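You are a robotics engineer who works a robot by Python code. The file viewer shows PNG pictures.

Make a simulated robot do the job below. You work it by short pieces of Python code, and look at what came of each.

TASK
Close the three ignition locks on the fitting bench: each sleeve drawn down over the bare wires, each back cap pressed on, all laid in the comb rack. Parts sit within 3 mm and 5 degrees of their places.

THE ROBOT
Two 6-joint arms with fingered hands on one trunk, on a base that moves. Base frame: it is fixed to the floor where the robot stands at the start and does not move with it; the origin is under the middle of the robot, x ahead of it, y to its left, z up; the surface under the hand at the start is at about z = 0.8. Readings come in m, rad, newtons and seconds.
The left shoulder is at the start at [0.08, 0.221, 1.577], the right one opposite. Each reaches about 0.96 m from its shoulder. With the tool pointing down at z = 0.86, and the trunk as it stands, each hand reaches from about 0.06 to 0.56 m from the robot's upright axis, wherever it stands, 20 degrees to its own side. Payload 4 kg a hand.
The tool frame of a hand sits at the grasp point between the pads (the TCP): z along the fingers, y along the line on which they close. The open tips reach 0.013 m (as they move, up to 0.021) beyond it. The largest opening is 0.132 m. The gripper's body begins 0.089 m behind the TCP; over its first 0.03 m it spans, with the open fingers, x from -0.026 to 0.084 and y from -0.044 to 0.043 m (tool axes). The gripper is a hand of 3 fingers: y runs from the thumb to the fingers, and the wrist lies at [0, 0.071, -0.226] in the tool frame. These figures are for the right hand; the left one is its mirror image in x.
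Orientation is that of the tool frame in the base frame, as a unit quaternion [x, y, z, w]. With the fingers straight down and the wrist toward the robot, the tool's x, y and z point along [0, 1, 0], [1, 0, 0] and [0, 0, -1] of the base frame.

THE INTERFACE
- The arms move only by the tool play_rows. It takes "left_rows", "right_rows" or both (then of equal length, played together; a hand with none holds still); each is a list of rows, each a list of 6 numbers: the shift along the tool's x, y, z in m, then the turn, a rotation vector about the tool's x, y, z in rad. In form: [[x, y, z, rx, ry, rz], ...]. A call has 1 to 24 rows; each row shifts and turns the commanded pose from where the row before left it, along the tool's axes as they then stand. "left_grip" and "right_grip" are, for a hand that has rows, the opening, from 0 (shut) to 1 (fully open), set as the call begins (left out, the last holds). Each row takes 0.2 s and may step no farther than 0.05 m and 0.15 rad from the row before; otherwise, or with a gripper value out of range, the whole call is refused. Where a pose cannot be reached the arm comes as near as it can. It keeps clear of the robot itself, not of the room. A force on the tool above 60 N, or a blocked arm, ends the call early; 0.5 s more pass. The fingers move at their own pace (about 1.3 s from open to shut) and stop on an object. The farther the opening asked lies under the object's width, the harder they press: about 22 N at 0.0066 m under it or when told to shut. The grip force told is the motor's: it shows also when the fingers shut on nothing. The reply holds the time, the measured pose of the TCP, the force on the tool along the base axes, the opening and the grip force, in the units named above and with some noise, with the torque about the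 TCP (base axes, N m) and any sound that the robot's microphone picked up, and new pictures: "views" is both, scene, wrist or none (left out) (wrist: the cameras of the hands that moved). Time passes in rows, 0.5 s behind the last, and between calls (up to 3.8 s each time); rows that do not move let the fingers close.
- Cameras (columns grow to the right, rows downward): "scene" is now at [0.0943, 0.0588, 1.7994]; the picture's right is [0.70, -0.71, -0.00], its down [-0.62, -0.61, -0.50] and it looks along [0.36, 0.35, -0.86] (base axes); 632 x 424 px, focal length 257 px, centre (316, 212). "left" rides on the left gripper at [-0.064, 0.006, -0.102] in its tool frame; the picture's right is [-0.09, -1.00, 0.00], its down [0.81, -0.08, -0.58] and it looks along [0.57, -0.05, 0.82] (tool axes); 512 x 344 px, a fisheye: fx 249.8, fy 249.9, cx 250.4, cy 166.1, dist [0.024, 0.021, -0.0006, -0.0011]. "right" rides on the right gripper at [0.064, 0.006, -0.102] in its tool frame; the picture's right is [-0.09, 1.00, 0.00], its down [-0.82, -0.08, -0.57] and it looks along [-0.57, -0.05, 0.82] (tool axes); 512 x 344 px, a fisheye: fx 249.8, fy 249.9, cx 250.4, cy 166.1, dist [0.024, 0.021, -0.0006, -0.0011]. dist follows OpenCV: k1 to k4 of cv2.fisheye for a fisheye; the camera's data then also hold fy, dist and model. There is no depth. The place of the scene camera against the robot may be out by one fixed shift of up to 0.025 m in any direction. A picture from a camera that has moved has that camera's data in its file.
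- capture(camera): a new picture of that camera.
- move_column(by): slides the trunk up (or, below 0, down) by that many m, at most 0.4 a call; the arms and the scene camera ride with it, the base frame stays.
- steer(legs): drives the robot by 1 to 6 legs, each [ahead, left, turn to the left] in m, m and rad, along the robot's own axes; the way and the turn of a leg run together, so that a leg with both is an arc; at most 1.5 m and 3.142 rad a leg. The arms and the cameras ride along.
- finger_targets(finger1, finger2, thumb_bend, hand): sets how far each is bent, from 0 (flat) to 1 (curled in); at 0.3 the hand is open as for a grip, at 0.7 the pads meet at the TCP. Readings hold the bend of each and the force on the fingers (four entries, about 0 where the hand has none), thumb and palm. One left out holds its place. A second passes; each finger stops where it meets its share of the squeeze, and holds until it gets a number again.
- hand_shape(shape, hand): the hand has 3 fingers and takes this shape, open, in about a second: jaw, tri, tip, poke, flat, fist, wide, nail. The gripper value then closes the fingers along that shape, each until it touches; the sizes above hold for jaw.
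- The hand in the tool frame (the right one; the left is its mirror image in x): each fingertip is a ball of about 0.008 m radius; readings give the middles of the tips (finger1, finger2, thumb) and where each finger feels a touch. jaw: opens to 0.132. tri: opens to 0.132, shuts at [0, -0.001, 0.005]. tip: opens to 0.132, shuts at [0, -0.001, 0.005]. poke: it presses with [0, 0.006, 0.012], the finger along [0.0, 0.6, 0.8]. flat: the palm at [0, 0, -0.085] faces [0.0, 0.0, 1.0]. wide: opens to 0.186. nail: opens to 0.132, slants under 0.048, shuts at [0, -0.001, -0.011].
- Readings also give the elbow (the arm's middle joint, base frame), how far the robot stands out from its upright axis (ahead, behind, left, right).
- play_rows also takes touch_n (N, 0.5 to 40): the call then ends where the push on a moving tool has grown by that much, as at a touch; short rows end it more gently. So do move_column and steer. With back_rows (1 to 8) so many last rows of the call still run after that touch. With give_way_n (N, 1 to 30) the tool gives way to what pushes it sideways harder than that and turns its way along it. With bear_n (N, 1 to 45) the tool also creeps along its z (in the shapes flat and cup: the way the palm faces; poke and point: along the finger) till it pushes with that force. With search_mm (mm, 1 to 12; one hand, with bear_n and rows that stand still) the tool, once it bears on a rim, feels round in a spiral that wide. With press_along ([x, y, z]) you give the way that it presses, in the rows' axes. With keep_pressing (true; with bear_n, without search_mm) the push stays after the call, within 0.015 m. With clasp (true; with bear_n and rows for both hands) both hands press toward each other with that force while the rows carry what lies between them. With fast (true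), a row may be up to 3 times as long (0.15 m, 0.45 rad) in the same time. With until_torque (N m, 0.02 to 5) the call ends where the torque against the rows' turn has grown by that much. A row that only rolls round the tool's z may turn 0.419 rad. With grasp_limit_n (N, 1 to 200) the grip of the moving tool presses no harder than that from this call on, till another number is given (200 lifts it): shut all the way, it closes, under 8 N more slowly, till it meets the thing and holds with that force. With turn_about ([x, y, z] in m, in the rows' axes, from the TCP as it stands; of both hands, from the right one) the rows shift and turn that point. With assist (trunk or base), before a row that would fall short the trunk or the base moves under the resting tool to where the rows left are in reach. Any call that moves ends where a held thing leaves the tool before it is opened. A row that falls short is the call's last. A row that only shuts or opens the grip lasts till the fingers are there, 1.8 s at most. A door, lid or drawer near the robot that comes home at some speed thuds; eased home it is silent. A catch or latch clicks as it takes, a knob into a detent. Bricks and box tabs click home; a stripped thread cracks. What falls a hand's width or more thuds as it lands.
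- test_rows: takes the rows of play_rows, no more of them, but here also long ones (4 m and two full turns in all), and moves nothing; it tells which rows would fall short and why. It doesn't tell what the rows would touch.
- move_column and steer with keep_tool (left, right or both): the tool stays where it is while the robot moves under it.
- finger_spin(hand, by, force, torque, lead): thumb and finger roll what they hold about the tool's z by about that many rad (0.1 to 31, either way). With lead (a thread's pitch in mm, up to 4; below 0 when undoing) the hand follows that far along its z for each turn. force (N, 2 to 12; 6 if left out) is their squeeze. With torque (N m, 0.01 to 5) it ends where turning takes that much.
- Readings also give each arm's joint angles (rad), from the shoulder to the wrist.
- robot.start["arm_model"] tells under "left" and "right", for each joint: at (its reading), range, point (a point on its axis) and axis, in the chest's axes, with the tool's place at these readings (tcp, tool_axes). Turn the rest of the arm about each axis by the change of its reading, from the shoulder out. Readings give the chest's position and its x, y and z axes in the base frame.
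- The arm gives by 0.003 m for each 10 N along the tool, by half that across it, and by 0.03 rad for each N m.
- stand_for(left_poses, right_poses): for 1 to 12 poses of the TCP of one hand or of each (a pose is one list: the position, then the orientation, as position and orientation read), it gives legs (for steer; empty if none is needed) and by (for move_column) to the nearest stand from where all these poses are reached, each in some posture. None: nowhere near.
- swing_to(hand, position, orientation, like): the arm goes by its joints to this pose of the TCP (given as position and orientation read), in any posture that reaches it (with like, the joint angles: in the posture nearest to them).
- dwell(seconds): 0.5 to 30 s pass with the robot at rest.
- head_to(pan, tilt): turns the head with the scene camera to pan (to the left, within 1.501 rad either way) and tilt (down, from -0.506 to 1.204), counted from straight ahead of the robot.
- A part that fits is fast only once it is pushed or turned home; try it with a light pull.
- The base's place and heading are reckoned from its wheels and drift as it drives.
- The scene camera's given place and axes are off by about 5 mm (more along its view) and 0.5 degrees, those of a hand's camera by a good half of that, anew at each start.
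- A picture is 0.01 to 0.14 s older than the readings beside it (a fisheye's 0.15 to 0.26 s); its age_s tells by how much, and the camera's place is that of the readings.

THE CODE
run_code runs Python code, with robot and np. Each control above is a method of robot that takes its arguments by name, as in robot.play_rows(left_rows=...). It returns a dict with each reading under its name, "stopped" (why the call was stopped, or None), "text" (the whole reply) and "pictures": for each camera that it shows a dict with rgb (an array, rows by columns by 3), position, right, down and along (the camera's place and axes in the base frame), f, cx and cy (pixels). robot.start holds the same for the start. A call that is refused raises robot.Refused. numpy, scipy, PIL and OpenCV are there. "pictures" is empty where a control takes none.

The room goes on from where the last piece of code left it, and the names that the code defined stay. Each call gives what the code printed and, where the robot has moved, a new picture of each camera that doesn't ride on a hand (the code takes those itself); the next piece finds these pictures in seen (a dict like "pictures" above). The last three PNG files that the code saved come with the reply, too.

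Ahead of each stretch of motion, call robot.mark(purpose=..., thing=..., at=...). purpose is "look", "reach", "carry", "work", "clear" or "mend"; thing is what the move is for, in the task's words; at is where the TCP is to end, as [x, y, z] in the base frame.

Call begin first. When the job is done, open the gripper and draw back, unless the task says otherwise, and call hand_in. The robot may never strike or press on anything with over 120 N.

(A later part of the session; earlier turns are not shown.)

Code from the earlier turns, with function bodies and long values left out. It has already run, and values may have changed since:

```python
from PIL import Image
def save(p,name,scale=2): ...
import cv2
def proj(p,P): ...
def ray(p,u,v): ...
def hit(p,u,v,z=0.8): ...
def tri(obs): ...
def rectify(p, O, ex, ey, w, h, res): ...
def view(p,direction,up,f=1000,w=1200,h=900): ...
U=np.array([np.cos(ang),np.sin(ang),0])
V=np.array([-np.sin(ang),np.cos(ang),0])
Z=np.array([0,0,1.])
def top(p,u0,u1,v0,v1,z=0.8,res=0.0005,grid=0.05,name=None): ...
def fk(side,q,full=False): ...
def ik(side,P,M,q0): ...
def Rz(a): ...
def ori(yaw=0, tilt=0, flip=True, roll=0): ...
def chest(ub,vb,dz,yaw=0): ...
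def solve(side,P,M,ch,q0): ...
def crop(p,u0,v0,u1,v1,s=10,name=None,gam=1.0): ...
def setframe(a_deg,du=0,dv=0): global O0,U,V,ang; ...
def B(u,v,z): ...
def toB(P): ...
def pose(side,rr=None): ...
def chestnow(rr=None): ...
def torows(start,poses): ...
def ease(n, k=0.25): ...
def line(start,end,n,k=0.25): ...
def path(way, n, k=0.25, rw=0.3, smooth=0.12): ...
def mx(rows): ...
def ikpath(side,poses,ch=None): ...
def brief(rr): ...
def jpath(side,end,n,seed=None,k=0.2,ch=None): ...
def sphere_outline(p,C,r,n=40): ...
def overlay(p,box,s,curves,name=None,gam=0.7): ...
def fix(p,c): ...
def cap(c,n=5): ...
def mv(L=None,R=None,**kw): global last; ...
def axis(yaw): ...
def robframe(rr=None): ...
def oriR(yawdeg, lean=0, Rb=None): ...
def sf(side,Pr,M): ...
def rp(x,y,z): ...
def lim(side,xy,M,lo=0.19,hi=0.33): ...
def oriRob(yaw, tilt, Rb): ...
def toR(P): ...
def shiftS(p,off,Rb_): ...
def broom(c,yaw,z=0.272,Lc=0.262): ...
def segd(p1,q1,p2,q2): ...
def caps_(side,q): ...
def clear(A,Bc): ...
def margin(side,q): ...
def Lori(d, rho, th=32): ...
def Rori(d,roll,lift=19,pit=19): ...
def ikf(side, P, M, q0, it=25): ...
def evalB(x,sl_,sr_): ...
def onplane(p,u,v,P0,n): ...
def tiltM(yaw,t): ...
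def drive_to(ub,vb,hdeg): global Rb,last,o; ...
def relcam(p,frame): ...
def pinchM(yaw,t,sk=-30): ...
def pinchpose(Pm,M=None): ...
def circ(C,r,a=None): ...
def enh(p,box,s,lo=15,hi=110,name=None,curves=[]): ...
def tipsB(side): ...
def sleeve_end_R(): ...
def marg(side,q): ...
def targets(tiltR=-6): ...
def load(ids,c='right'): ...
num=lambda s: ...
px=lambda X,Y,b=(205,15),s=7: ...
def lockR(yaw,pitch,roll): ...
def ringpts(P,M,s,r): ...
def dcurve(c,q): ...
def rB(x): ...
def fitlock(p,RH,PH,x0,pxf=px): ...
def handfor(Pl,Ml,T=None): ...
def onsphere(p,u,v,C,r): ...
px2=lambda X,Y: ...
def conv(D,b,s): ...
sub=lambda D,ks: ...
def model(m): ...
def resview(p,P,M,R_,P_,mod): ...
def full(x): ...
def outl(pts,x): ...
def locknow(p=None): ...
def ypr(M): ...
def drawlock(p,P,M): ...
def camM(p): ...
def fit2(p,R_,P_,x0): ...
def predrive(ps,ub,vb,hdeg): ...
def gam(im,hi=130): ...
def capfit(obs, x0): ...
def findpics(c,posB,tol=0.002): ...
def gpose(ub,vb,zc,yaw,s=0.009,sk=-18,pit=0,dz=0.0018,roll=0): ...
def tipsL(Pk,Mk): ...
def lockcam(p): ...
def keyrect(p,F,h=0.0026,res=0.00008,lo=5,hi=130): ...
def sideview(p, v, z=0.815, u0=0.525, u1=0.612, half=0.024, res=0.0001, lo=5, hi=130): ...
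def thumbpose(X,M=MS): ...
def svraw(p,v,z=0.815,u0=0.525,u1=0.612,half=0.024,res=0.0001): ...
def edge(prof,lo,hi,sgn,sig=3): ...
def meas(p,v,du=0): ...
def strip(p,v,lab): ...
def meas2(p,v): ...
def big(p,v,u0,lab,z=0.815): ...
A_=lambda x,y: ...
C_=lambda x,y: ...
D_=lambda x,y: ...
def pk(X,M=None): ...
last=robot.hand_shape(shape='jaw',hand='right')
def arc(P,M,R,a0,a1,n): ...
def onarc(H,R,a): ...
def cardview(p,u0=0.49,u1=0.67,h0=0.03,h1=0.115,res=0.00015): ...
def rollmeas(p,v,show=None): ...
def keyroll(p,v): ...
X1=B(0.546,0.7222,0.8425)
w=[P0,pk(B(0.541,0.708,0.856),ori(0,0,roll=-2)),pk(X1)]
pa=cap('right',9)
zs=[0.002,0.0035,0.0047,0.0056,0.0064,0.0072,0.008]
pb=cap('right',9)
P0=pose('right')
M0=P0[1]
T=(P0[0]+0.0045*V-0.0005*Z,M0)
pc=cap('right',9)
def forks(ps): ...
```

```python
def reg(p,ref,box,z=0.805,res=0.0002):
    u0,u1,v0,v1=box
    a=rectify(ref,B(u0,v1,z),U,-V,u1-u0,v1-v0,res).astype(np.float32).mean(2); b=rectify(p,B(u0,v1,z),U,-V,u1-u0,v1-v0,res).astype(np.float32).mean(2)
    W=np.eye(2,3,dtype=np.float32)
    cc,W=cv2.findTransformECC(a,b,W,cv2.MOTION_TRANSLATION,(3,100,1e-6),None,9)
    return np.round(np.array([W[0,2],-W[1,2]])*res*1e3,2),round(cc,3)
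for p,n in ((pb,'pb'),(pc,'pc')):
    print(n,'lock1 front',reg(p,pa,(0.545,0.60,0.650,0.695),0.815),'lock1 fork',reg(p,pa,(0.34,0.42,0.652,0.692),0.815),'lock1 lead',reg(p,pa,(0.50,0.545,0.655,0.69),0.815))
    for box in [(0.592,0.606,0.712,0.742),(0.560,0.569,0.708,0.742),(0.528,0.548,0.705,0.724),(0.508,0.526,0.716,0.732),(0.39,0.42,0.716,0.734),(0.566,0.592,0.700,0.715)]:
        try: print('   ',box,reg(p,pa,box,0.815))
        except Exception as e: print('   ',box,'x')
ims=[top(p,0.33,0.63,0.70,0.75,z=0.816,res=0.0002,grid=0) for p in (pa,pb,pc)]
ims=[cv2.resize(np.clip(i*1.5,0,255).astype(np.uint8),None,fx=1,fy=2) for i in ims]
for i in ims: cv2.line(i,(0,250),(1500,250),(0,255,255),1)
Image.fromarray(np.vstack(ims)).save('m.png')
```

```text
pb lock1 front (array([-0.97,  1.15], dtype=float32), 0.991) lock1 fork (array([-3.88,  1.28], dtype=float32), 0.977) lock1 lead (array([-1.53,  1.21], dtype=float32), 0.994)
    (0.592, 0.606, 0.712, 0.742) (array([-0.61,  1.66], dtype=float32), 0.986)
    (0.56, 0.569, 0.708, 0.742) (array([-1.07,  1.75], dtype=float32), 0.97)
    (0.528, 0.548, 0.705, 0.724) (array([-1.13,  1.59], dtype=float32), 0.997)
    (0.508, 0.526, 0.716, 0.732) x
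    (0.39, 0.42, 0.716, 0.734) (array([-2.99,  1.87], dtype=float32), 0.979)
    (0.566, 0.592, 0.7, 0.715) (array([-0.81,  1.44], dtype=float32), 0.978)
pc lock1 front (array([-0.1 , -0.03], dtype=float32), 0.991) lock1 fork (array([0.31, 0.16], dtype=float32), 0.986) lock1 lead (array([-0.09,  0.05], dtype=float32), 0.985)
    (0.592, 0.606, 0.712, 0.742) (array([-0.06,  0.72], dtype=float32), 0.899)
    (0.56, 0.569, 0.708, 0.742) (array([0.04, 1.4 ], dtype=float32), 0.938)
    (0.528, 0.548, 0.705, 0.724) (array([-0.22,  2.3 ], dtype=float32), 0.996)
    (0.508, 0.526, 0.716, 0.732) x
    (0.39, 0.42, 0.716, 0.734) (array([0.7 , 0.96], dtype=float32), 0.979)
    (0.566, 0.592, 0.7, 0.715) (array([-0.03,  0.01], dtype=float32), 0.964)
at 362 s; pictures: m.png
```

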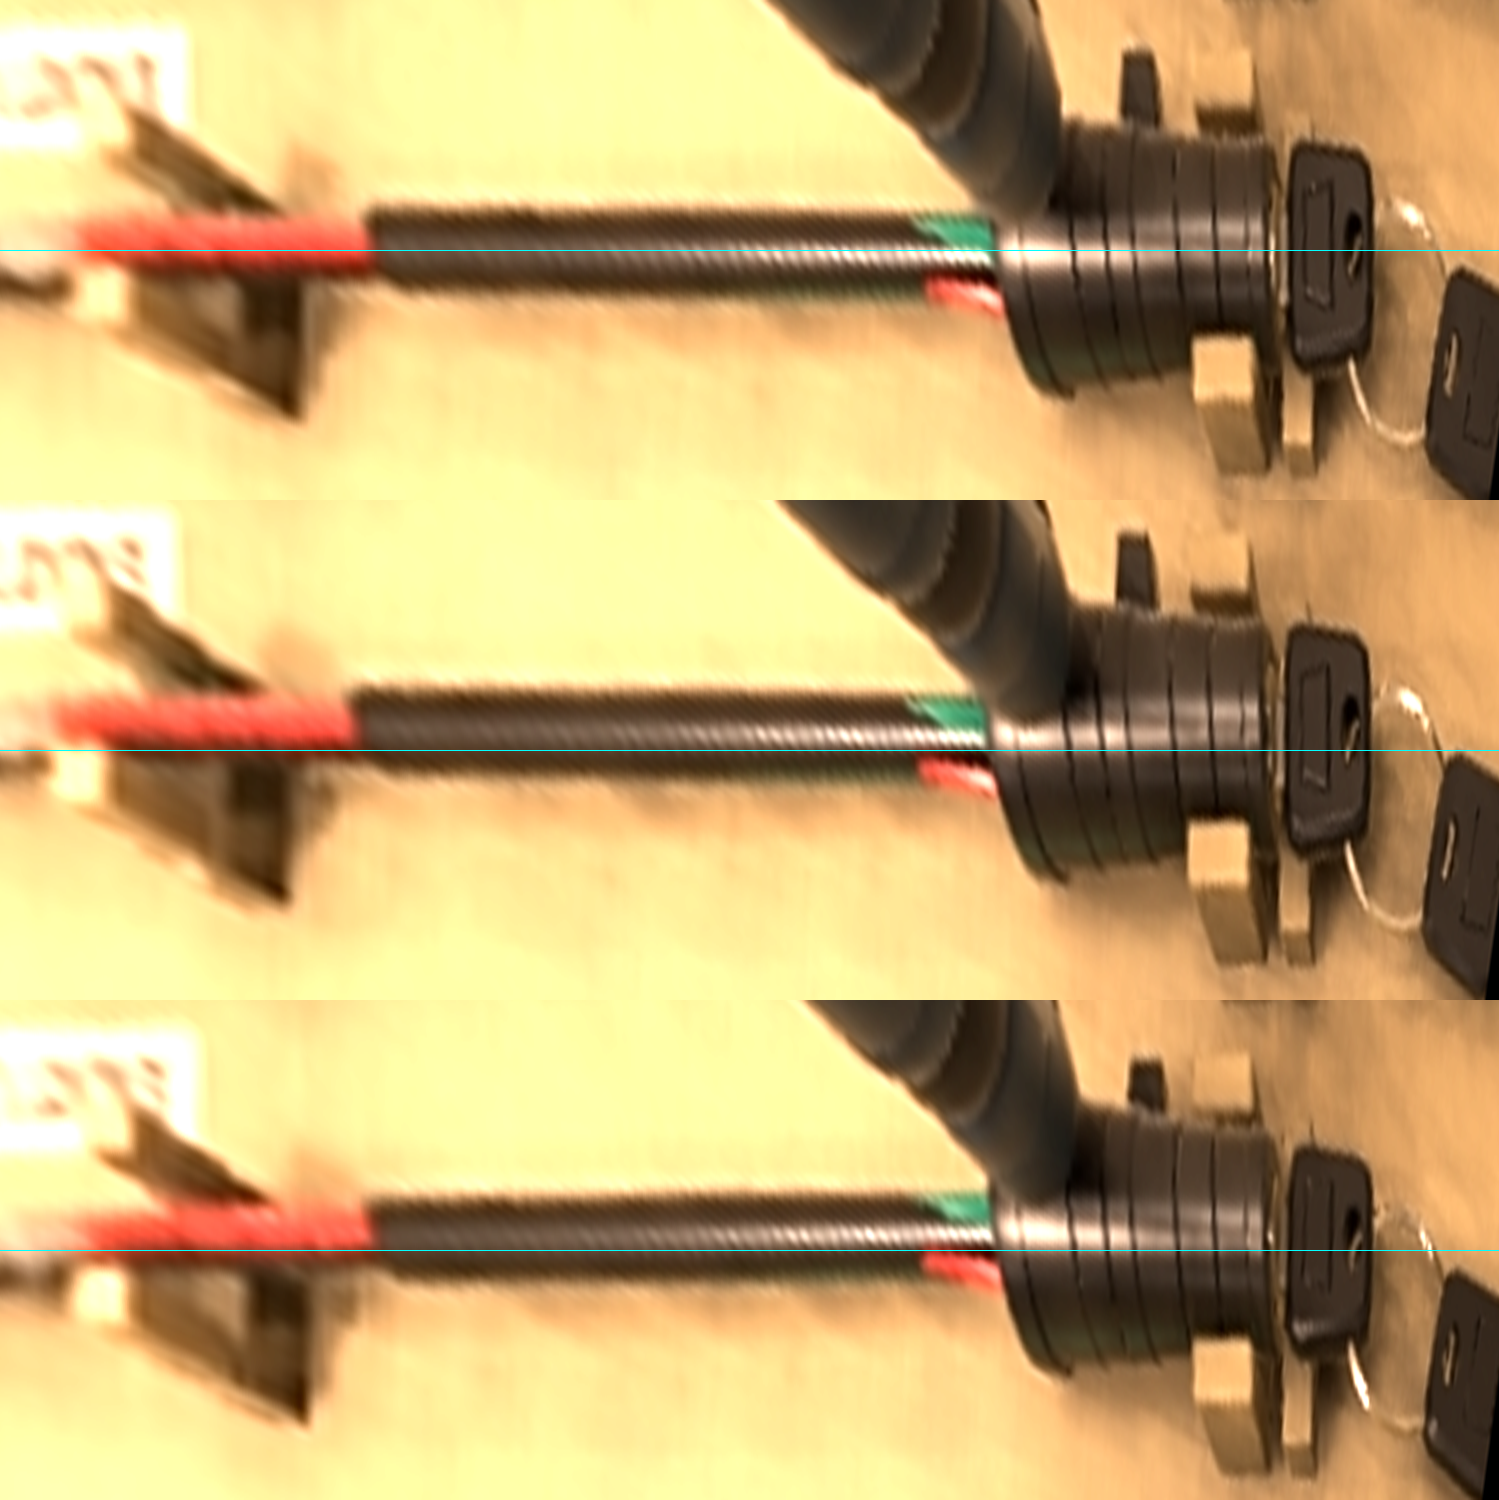

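```python
P0=pose('right'); M0=P0[1]
T=(P0[0]+0.0075*Z+0.003*V,M0)
robot.mark(purpose='mend',thing='ignition lock',at=[float(x) for x in T[0]])
mv(R=[(P0[0]+0.001*Z,M0),(P0[0]+0.003*Z,M0),(P0[0]+0.006*Z+0.001*V,M0),T])
print(tipsB('right'))
pd_=cap('right',9); print(toB(pd_['position']))
print(rollmeas(pd_,0.724),meas2(pd_,0.724))
def prof(p,ref):
    b=reg(p,ref,(0.566,0.592,0.700,0.715),0.815)[0]; f=reg(p,ref,(0.34,0.42,0.652,0.692),0.815)[0]; out=[]
    for box in [(0.592,0.606,0.712,0.742),(0.560,0.569,0.708,0.742),(0.528,0.548,0.705,0.724),(0.39,0.42,0.716,0.734)]:
        try: out.append(np.round(reg(p,ref,box,0.815)[0]-(b if box[0]>0.5 else f),2).tolist())
        except Exception: out.append(None)
    return out
print(prof(pc,pa)); print(prof(pd_,pa))
Image.fromarray(np.vstack([sideview(p,0.724,u0=0.50,u1=0.62,half=0.025,hi=170)[0] for p in (pa,pc,pd_)])).save('sv.png')
```

```text
stopped: None clock 363.6
left B [0.0026, 0.4989, 0.96] F [0.2 0.1 0.2] T [ 0.01  0.01 -0.03] gap 0.0661 grip 0.1 ff [0.0, 0.0, 0.0, 0.0, 0.1, 0.0] 
   q [-0.766, -0.086, 0.0, 2.335, -0.51, -1.719, -2.496] tips [[-0.0125, 0.0417, 0.001], [0.0119, 0.0405, 0.0009], [-0.0008, -0.0426, 0.0003]]
right B [0.5455, 0.6565, 0.8462] F [-0.9 -0.6  0.2] T [-0.01  0.04 -0.02] gap 0.1317 grip 0.0 ff [0.0, 0.0, 0.1, 0.0, 0.0, 0.1] 
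   q [0.653, 0.305, 0.0, 1.499, 0.447, -1.26, 2.433] tips [[0.0122, 0.0739, 0.0055], [-0.012, 0.0735, 0.0052], [-0.0009, -0.0752, 0.004]]
right joints allow a turn about the tool's z of : [0.349, -1.396]
[[0.5575 0.5826 0.8407]
 [0.5333 0.583  0.8411]
 [0.5449 0.7317 0.8421]]
[0.6114 0.6493 0.9479]
{'th': -29.3, 'd': 152, 'prot': 5.72, 'roll': 5.6} {'th': np.float64(-29.3), 'key': np.float64(-0.41), 'kw': np.float64(19.73), 'b33': np.float64(0.64), 'b15': np.float64(0.68)}
[[-0.029999999329447746, 0.7099999785423279], [0.07000000029802322, 1.3899999856948853], [-0.1899999976158142, 2.2899999618530273], [0.38999998569488525, 0.800000011920929]]
[[0.18000000715255737, -0.17000000178813934], [-0.49000000953674316, 0.3400000035762787], [-1.3899999856948853, 1.190000057220459], [0.7200000286102295, 1.2400000095367432]]
at 364 s; pictures: scene, sv.png
```

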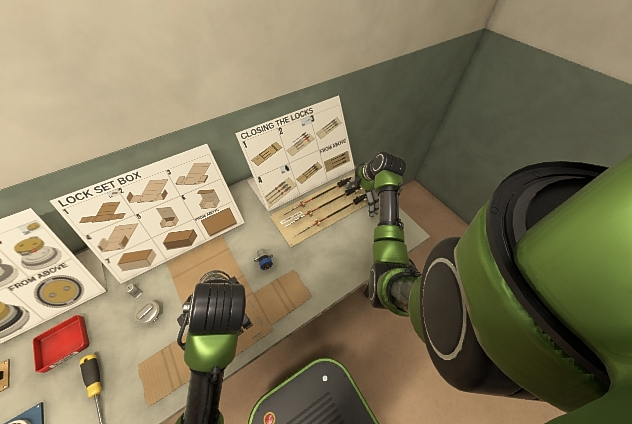

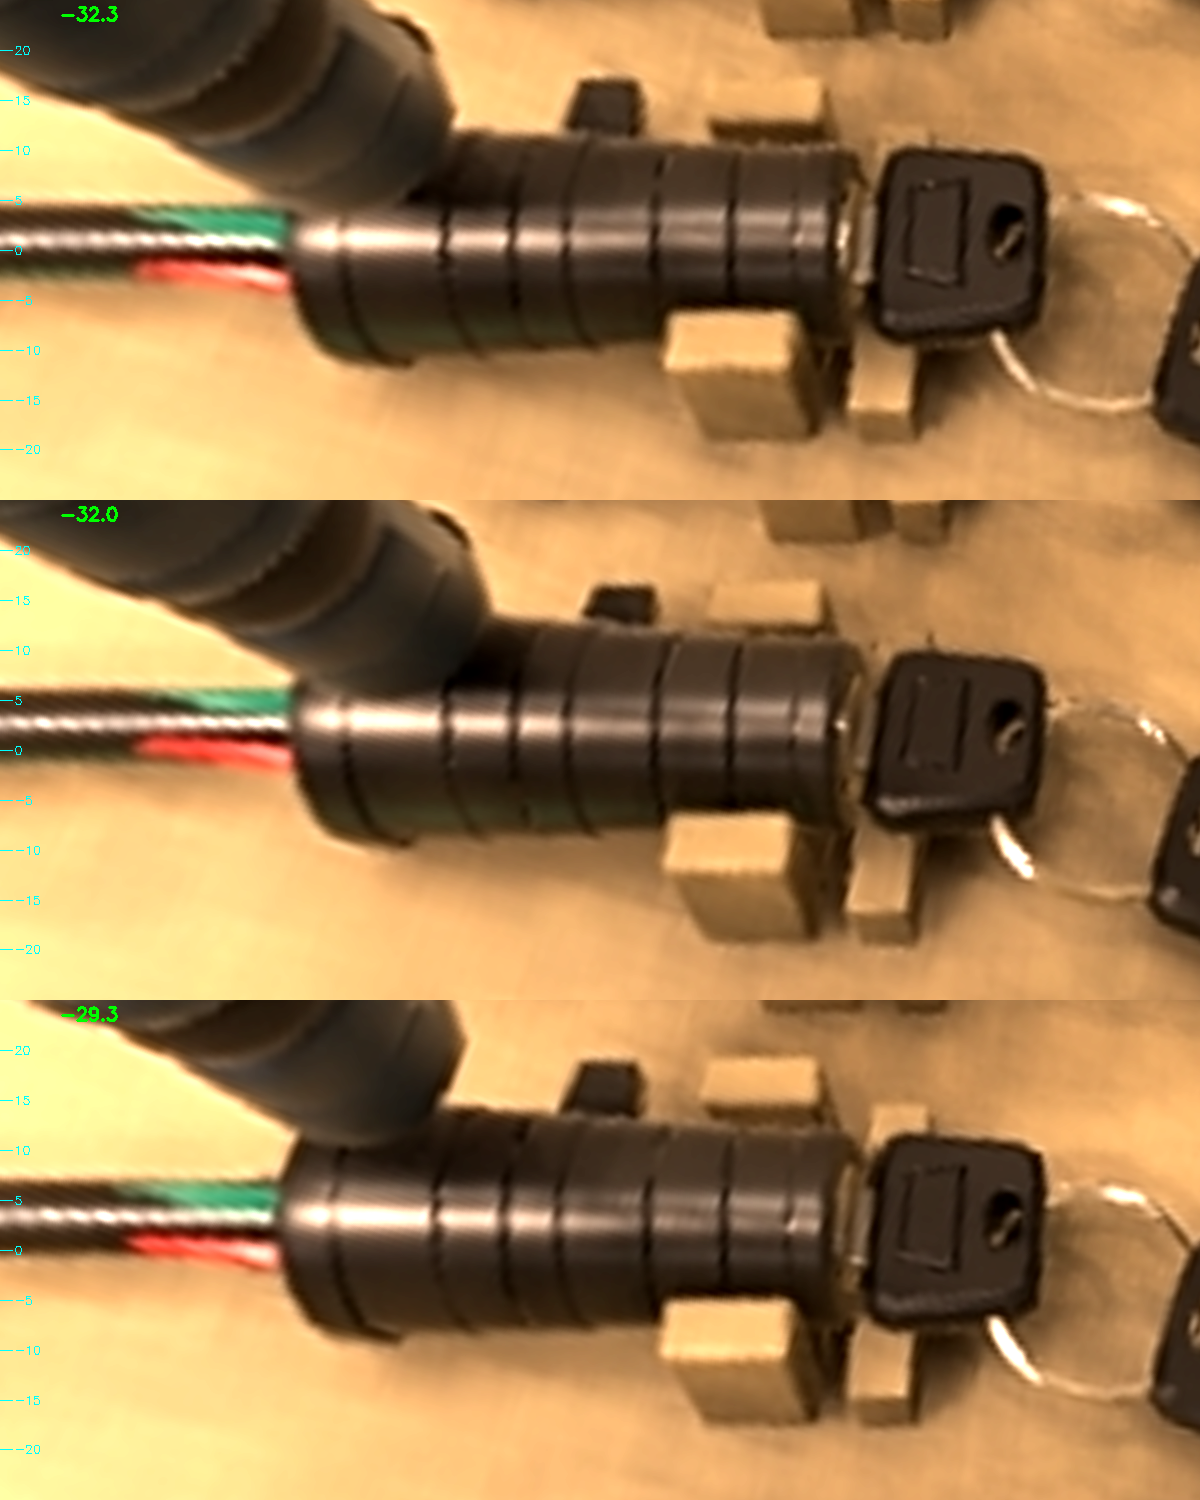

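```python
last=robot.dwell(seconds=8)
pe=cap('right',9); print(toB(pe['position']))
print(rollmeas(pe,0.724),meas2(pe,0.724))
print(prof(pe,pd_))
Image.fromarray(np.vstack([sideview(p,0.724,u0=0.50,u1=0.62,half=0.025,hi=170)[0] for p in (pd_,pe)])).save('sv.png')
forks([pa,pc,pe])
```

```text
[0.6113 0.6492 0.948 ]
{'th': -29.3, 'd': 153, 'prot': 5.81, 'roll': 6.5} {'th': np.float64(-29.3), 'key': np.float64(-0.21), 'kw': np.float64(19.4), 'b33': np.float64(0.53), 'b15': np.float64(0.56)}
[[-0.11999999731779099, -0.27000001072883606], [0.4000000059604645, -0.2800000011920929], [0.7699999809265137, -0.10000000149011612], [-0.5099999904632568, -0.550000011920929]]
at 372 s; pictures: scene, sv.png, f.png
```

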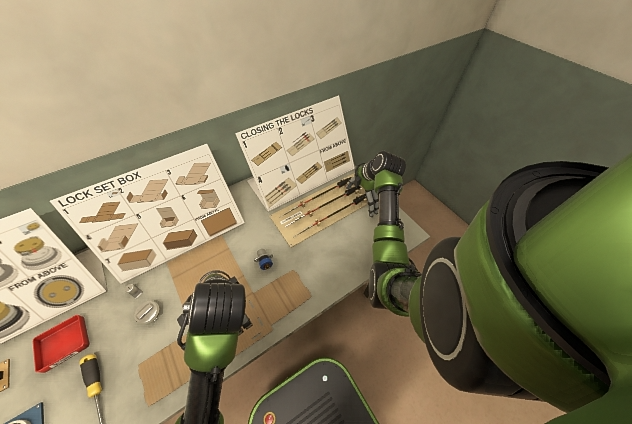

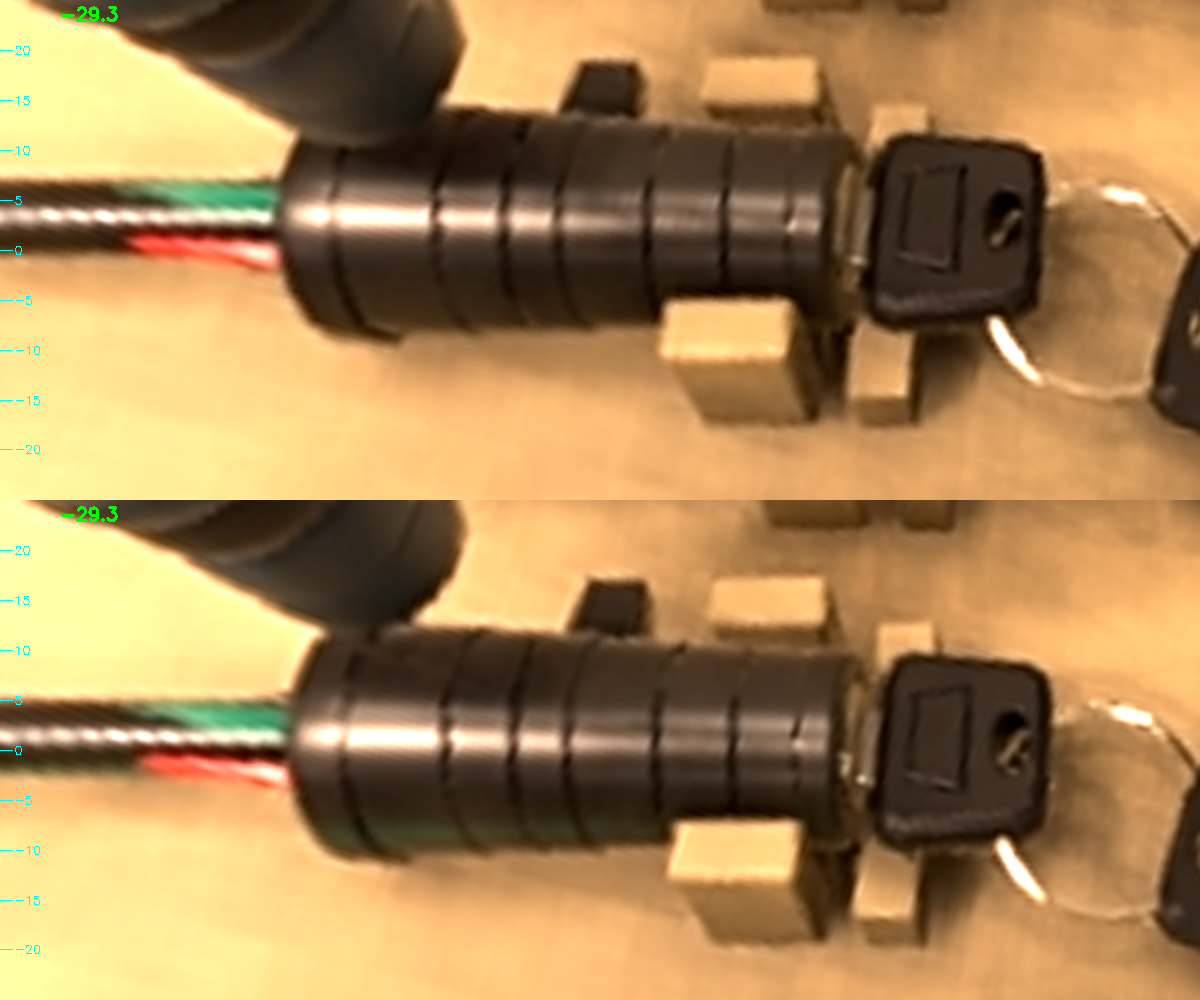

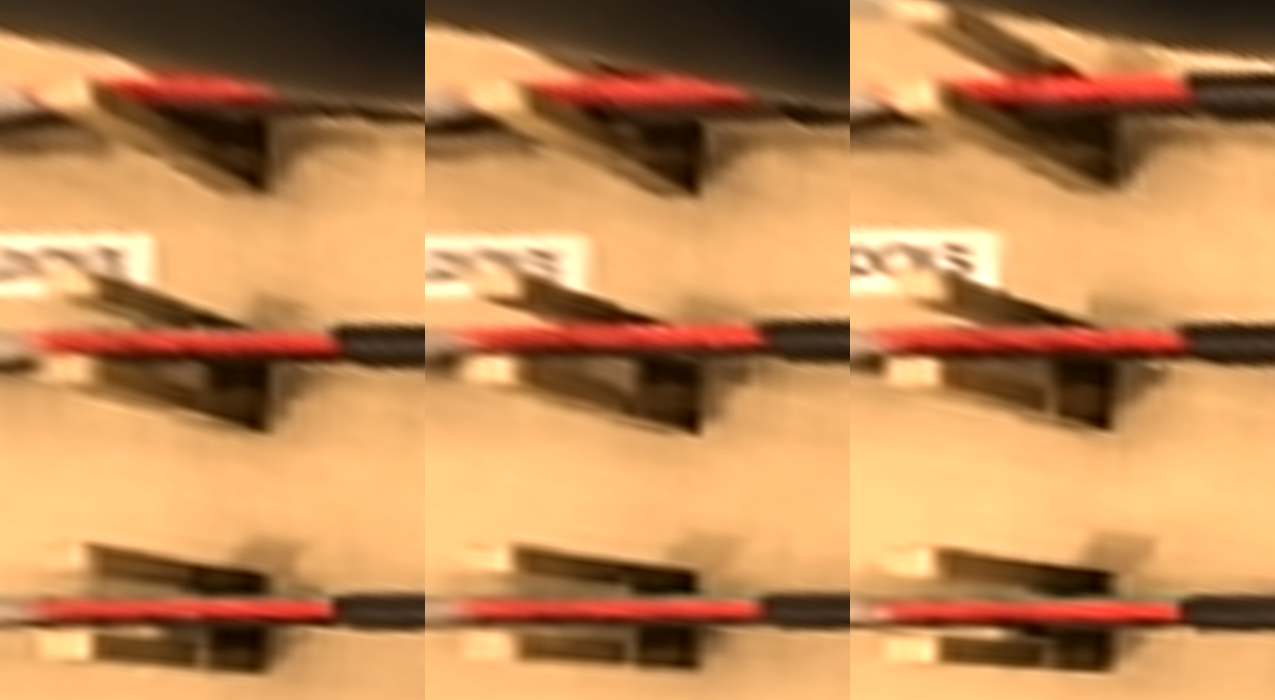

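```python
tp=np.array([0.0004,-0.0754,0.0036])
P0=pose('right'); M0=P0[1]
t0=P0[0]+M0@tp; print(toB(t0))
def th_at(u,v,z): return (P0[0]+B(u,v,z)-t0,M0)
w=[th_at(0.5455,0.7275,0.8420),th_at(0.546,0.7232,0.8408),th_at(0.546,0.7222,0.8388),th_at(0.546,0.7222,0.8372),th_at(0.546,0.7226,0.8365),th_at(0.546,0.7238,0.8363),th_at(0.546,0.7254,0.8362),th_at(0.546,0.7265,0.8362)]
robot.mark(purpose='mend',thing='ignition lock',at=[float(x) for x in w[-1][0]])
mv(R=w)
print(tipsB('right'))
pf=cap('right',9); print(toB(pf['position']))
print(rollmeas(pf,0.724),meas2(pf,0.724))
print(prof(pf,pa))
Image.fromarray(np.vstack([sideview(p,0.724,u0=0.50,u1=0.62,half=0.025,hi=170)[0] for p in (pc,pf)])).save('sv.png')
```

```text
[0.5461 0.7318 0.8428]
stopped: None clock 373.5
left B [0.0025, 0.4989, 0.9599] F [-0.2  0.2  0.2] T [-0.01  0.02 -0.03] gap 0.0661 grip 0.0 ff [0.1, 0.1, 0.0, 0.1, 0.0, 0.1] 
   q [-0.766, -0.086, 0.0, 2.335, -0.51, -1.719, -2.496] tips [[-0.0125, 0.0417, 0.001], [0.0119, 0.0405, 0.0009], [-0.0008, -0.0426, 0.0003]]
right B [0.5455, 0.6505, 0.8398] F [-0.1 -0.1  0.9] T [ 0.09  0.02 -0.01] gap 0.1308 grip 0.1 ff [0.1, 0.0, 0.0, 0.0, 0.8, 0.1] 
   q [0.661, 0.291, 0.0, 1.501, 0.454, -1.25, 2.419] tips [[0.0122, 0.0739, 0.0055], [-0.012, 0.0735, 0.0052], [-0.0005, -0.075, 0.0045]]
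right_touch : [None, None, [0.0009, -0.0761, 0.0115]]
right joints allow a turn about the tool's z of : [0.349, -1.396]
[[0.5576 0.5766 0.834 ]
 [0.5334 0.5771 0.8343]
 [0.5451 0.7256 0.8356]]
[0.6105 0.6423 0.9398]
{'th': -33.2, 'd': 149, 'prot': 4.22, 'roll': -1.2} {'th': np.float64(-33.2), 'key': np.float64(-1.11), 'kw': np.float64(17.97), 'b33': np.float64(0.03), 'b15': np.float64(0.41)}
[[-0.07999999821186066, 0.33000001311302185], [0.09000000357627869, 1.1299999952316284], [0.009999999776482582, 1.909999966621399], [0.05000000074505806, 0.75]]
at 373 s; pictures: scene, sv.png
```

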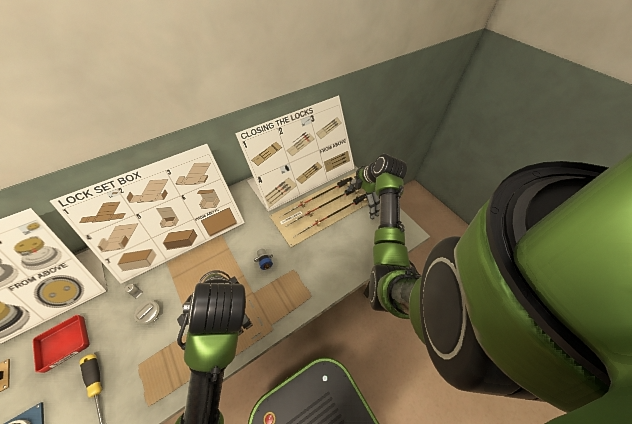

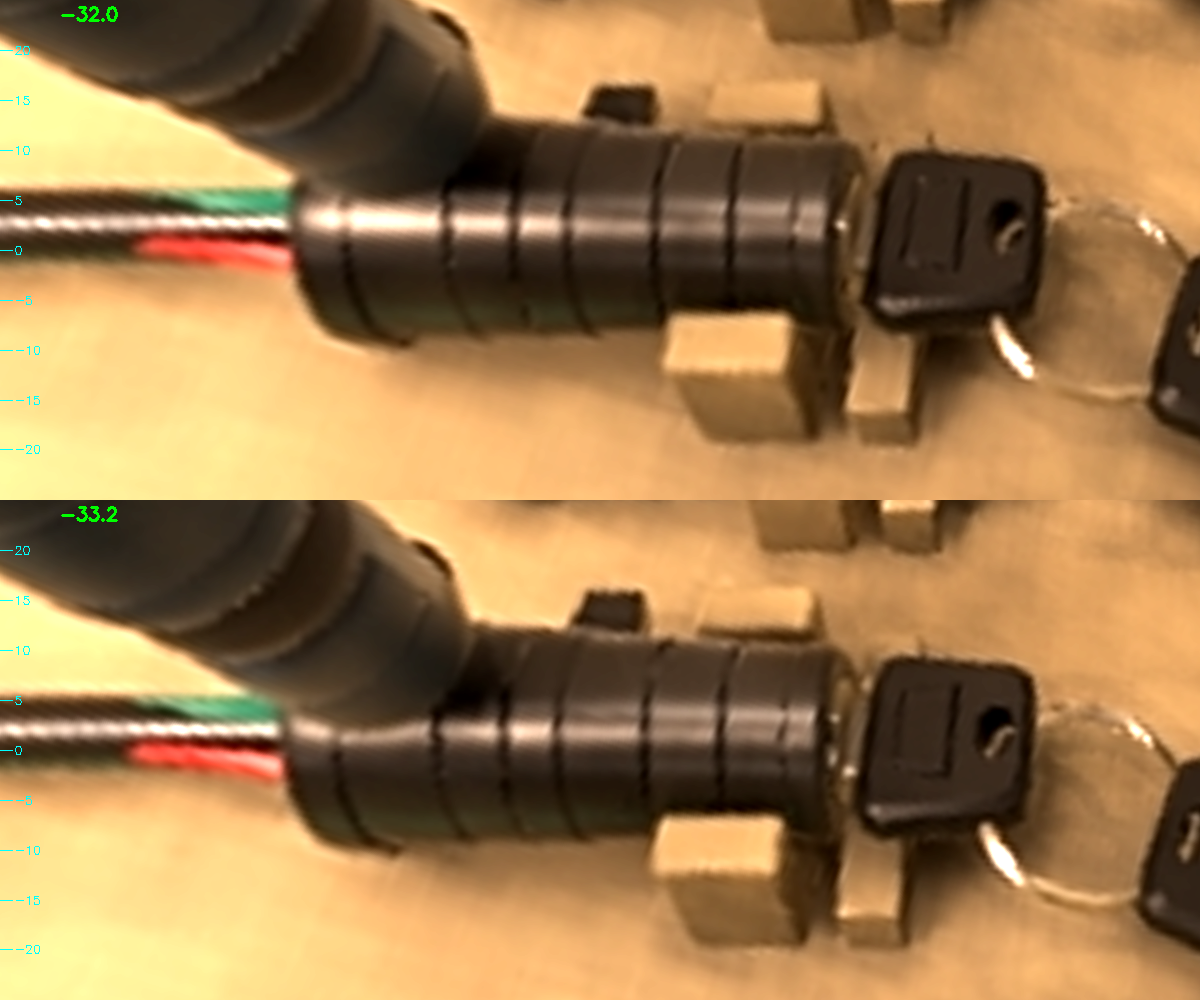

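```python
P0=pose('right'); M0=P0[1]
w=[(P0[0]+0.0003*V-0.0006*Z,M0),(P0[0]+0.0012*V-0.0008*Z,M0),(P0[0]+0.0020*V-0.0008*Z,M0)]
robot.mark(purpose='mend',thing='ignition lock',at=[float(x) for x in w[-1][0]])
mv(R=w)
print(tipsB('right'))
pg=cap('right',9); print(toB(pg['position']))
print(rollmeas(pg,0.724),meas2(pg,0.724))
print(prof(pg,pa))
Image.fromarray(np.vstack([sideview(p,0.724,u0=0.50,u1=0.62,half=0.025,hi=170)[0] for p in (pc,pg)])).save('sv.png')
```

```text
stopped: None clock 374.2
left B [0.0024, 0.4987, 0.96] F [-0.6 -0.1 -0.8] T [0.01 0.01 0.02] gap 0.0661 grip 0.1 ff [0.1, 0.0, 0.1, 0.0, 0.0, 0.0] 
   q [-0.766, -0.086, 0.0, 2.335, -0.51, -1.719, -2.496] tips [[-0.0125, 0.0417, 0.001], [0.0119, 0.0405, 0.0009], [-0.0008, -0.0426, 0.0003]]
right B [0.5449, 0.65, 0.8401] F [-0.4 -1.1  2.2] T [0.14 0.   0.01] gap 0.1318 grip 0.1 ff [0.1, 0.0, 0.1, 0.0, 2.0, 0.2] 
   q [0.66, 0.293, 0.0, 1.497, 0.456, -1.246, 2.419] tips [[0.0122, 0.0739, 0.0055], [-0.012, 0.0735, 0.0052], [0.0002, -0.0751, 0.0045]]
right_touch : [None, None, [-0.0004, -0.0749, 0.0115]]
right joints allow a turn about the tool's z of : [0.349, -1.396]
[[0.557  0.5761 0.8343]
 [0.5328 0.5766 0.8346]
 [0.5452 0.7251 0.8359]]
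[0.6108 0.6439 0.9406]
{'th': -32.5, 'd': 149, 'prot': 3.86, 'roll': -4.1} {'th': np.float64(-32.5), 'key': np.float64(-1.29), 'kw': np.float64(17.8), 'b33': np.float64(0.6), 'b15': np.float64(0.52)}
[[0.09000000357627869, 0.550000011920929], [-0.12999999523162842, 1.590000033378601], [-0.5299999713897705, 2.7200000286102295], [0.28999999165534973, 1.5299999713897705]]
at 374 s; pictures: scene, sv.png
```

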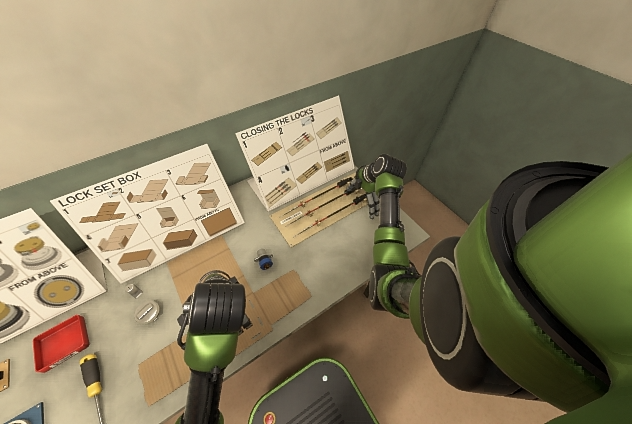

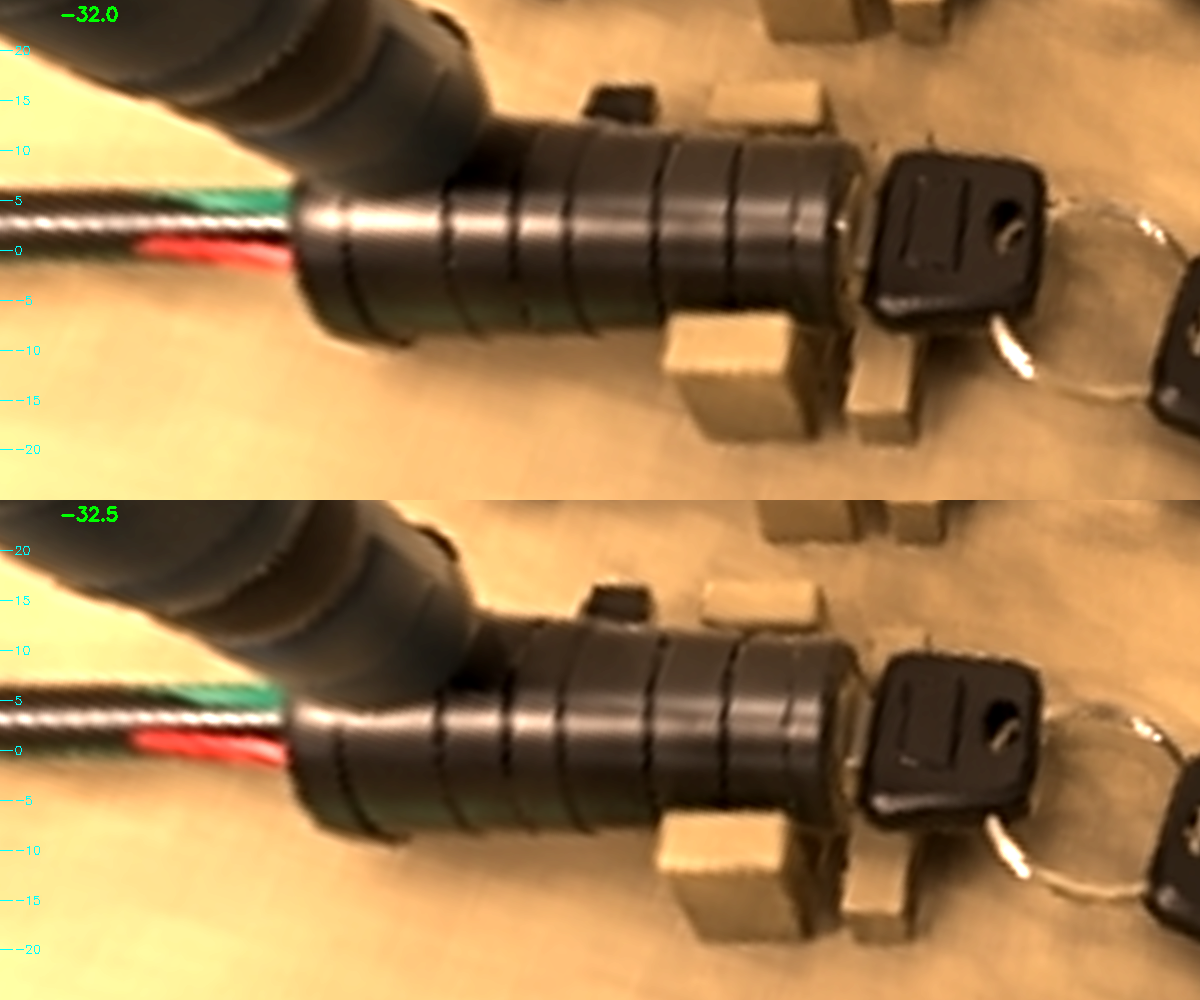

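```python
P0=pose('right'); M0=P0[1]
t0=P0[0]+M0@tp; print(toB(t0))
w=[(P0[0]+0.001*Z,M0),(P0[0]+0.0035*Z,M0),(P0[0]+0.008*Z+0.003*V,M0),th_at(0.546,0.742,0.8465),th_at(0.546,0.759,0.8465),th_at(0.546,0.771,0.8445),th_at(0.546,0.7755,0.8420)]
robot.mark(purpose='mend',thing='ignition lock',at=[float(x) for x in w[-1][0]])
mv(R=w)
print(tipsB('right'))
ph=cap('right',9); print(toB(ph['position']))
print(rollmeas(ph,0.776),meas2(ph,0.776)); print(meas2(ph,0.724))
Image.fromarray(np.vstack([sideview(ph,v,u0=0.50,u1=0.62,half=0.025,hi=170)[0] for v in (0.776,0.724,0.672)])).save('sv.png')
```

```text
[0.5454 0.7254 0.8368]
stopped: None clock 376.1
left B [0.0027, 0.4988, 0.96] F [0.4 0.  0.2] T [-0.02  0.01  0.03] gap 0.0661 grip 0.1 ff [0.0, 0.0, 0.1, 0.0, 0.0, 0.0] 
   q [-0.768, -0.087, 0.0, 2.337, -0.51, -1.719, -2.496] tips [[-0.0125, 0.0417, 0.001], [0.0119, 0.0405, 0.0009], [-0.0008, -0.0426, 0.0003]]
right B [0.5469, 0.7012, 0.8435] F [-0.1 -0.2  0.6] T [-0.04 -0.   -0.01] gap 0.1311 grip 0.1 ff [0.0, 0.1, 0.0, 0.0, 0.1, 0.1] 
   q [0.597, 0.408, 0.0, 1.339, 0.426, -1.185, 2.461] tips [[0.0122, 0.0739, 0.0055], [-0.012, 0.0735, 0.0052], [-0.0001, -0.0751, 0.0033]]
right joints allow a turn about the tool's z of : [0.349, -2.094]
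[[0.559  0.6273 0.8379]
 [0.5348 0.6277 0.8382]
 [0.547  0.7763 0.8403]]
[0.6113 0.6954 0.9444]
{'th': -31.9, 'd': 152, 'prot': 3.71, 'roll': -5.7} {'th': np.float64(-31.9), 'key': np.float64(0.48), 'kw': np.float64(17.53), 'b33': np.float64(1.01), 'b15': np.float64(0.53)}
{'th': np.float64(-12.5), 'key': np.float64(-0.77), 'kw': np.float64(20.47), 'b33': np.float64(0.12), 'b15': np.float64(0.31)}
at 376 s; pictures: scene, sv.png
```

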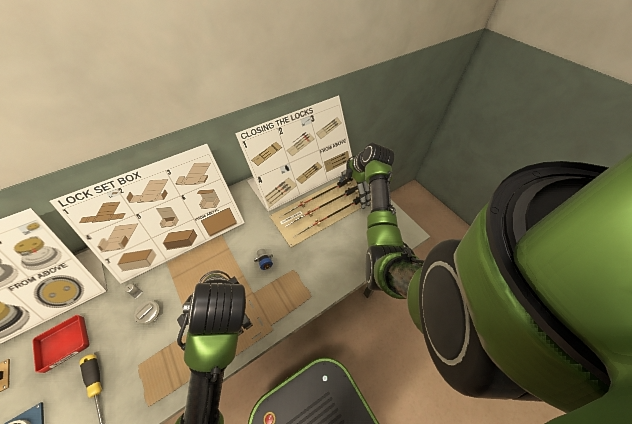

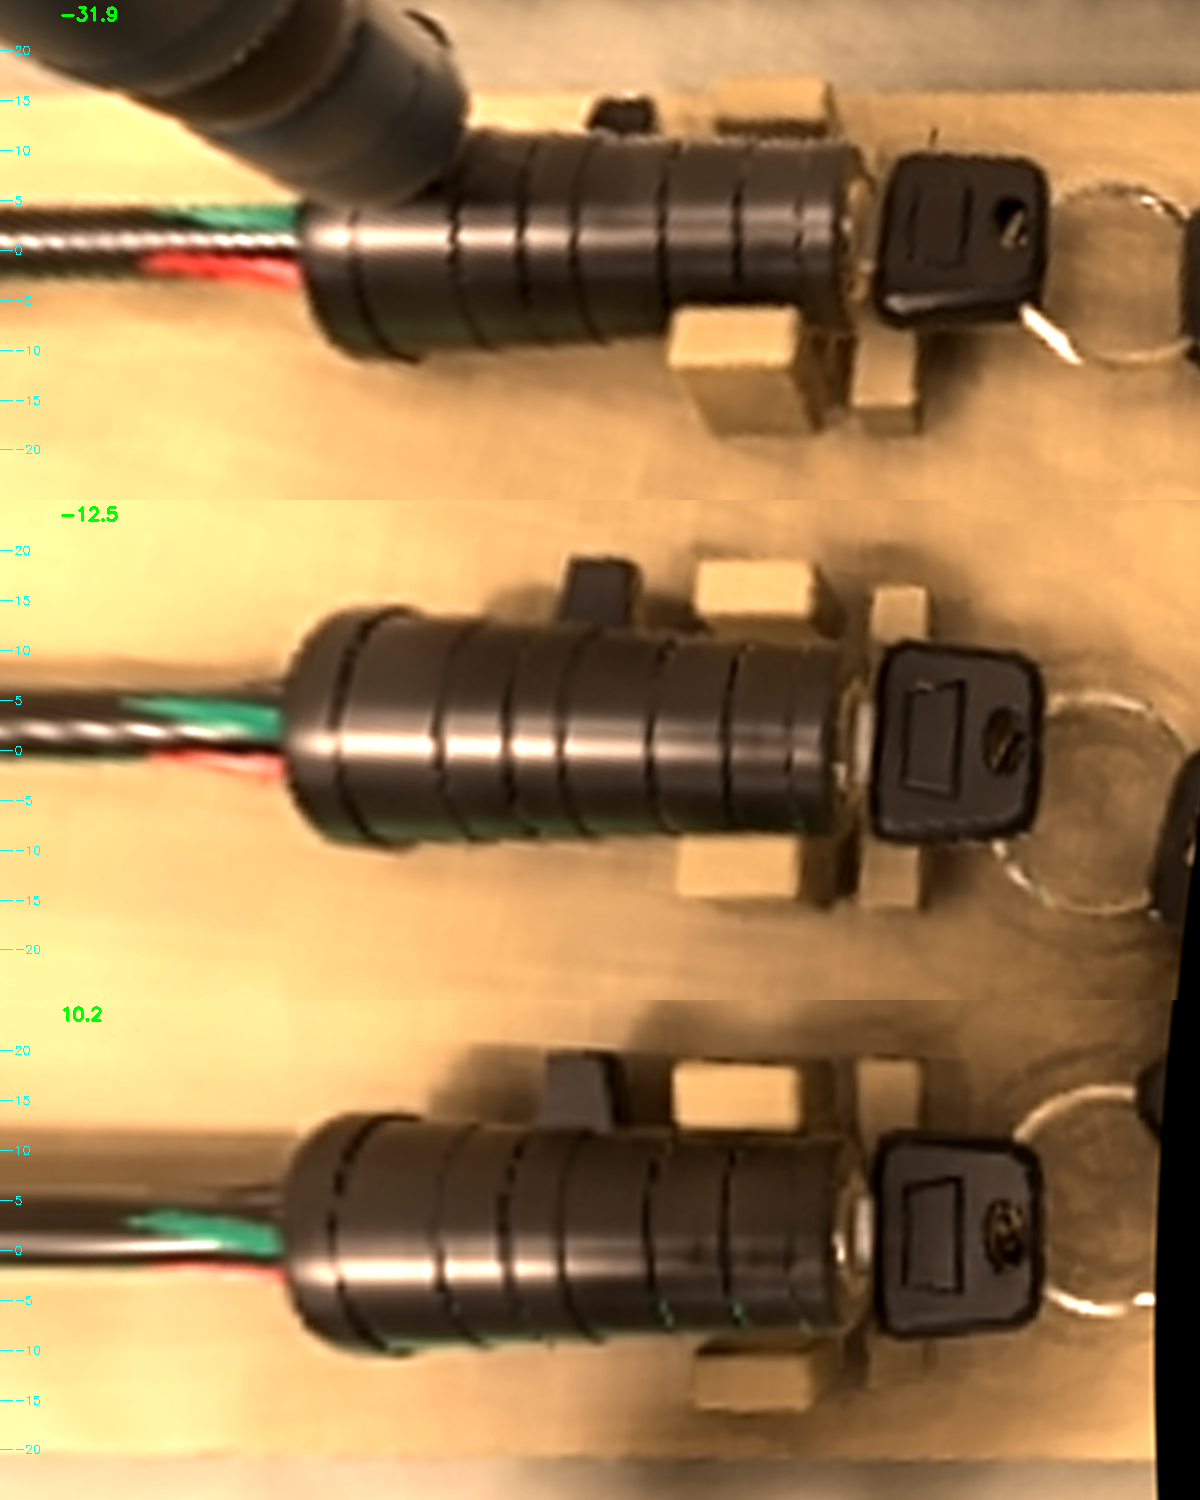

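```python
P0=pose('right'); M0=P0[1]
t0=P0[0]+M0@tp; print(toB(t0))
w=[th_at(0.546,0.7762,0.8385),th_at(0.546,0.7762,0.8369),th_at(0.546,0.7758,0.8360),th_at(0.546,0.7744,0.8357),th_at(0.546,0.7727,0.8356),th_at(0.546,0.7711,0.8355),th_at(0.546,0.7703,0.8355)]
robot.mark(purpose='mend',thing='ignition lock',at=[float(x) for x in w[-1][0]])
mv(R=w)
print(tipsB('right'))
pi_=cap('right',9); print(toB(pi_['position']))
print(rollmeas(pi_,0.776),meas2(pi_,0.776))
def prof2(p,ref,dv):
    b=reg(p,ref,(0.566,0.592,0.700+dv,0.715+dv),0.815)[0]; out=[]
    for box in [(0.592,0.606,0.712+dv,0.742+dv),(0.560,0.569,0.708+dv,0.742+dv),(0.528,0.548,0.705+dv,0.724+dv)]:
        try: out.append([round(float(x),2) for x in reg(p,ref,box,0.815)[0]-b])
        except Exception: out.append(None)
    return out
print(prof2(pi_,ph,0.052))
Image.fromarray(np.vstack([sideview(p,0.776,u0=0.50,u1=0.62,half=0.025,hi=170)[0] for p in (ph,pi_)])).save('sv.png')
```

```text
[0.5475 0.7766 0.84  ]
stopped: None clock 377.8
left B [0.0025, 0.4989, 0.96] F [ 0.2 -0.4 -0.2] T [ 0.01 -0.02  0.01] gap 0.0661 grip 0.0 ff [0.0, 0.1, 0.1, 0.0, 0.0, 0.0] 
   q [-0.766, -0.087, 0.0, 2.337, -0.51, -1.719, -2.496] tips [[-0.0125, 0.0417, 0.001], [0.0119, 0.0405, 0.0009], [-0.0008, -0.0426, 0.0003]]
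right B [0.5441, 0.6954, 0.8405] F [0.7 0.4 1.9] T [ 0.1  -0.03 -0.02] gap 0.1319 grip 0.1 ff [0.0, 0.0, 0.0, 0.0, 0.9, 0.1] 
   q [0.602, 0.391, 0.0, 1.354, 0.431, -1.182, 2.452] tips [[0.0122, 0.0739, 0.0055], [-0.012, 0.0735, 0.0052], [-0.0003, -0.0766, 0.0036]]
right_touch : [None, None, [-0.0001, -0.0775, 0.0127]]
right joints allow a turn about the tool's z of : [0.349, -2.967]
[[0.5562 0.6215 0.8347]
 [0.532  0.6219 0.8351]
 [0.544  0.772  0.8371]]
[0.609  0.69   0.9403]
{'th': -34.4, 'd': 152, 'prot': 3.8, 'roll': -2.6} {'th': np.float64(-34.4), 'key': np.float64(-0.96), 'kw': np.float64(17.79), 'b33': np.float64(-0.84), 'b15': np.float64(-1.07)}
[[0.01, 0.08], [-0.23, 0.14], [-0.25, -0.41]]
at 378 s; pictures: scene, sv.png
```

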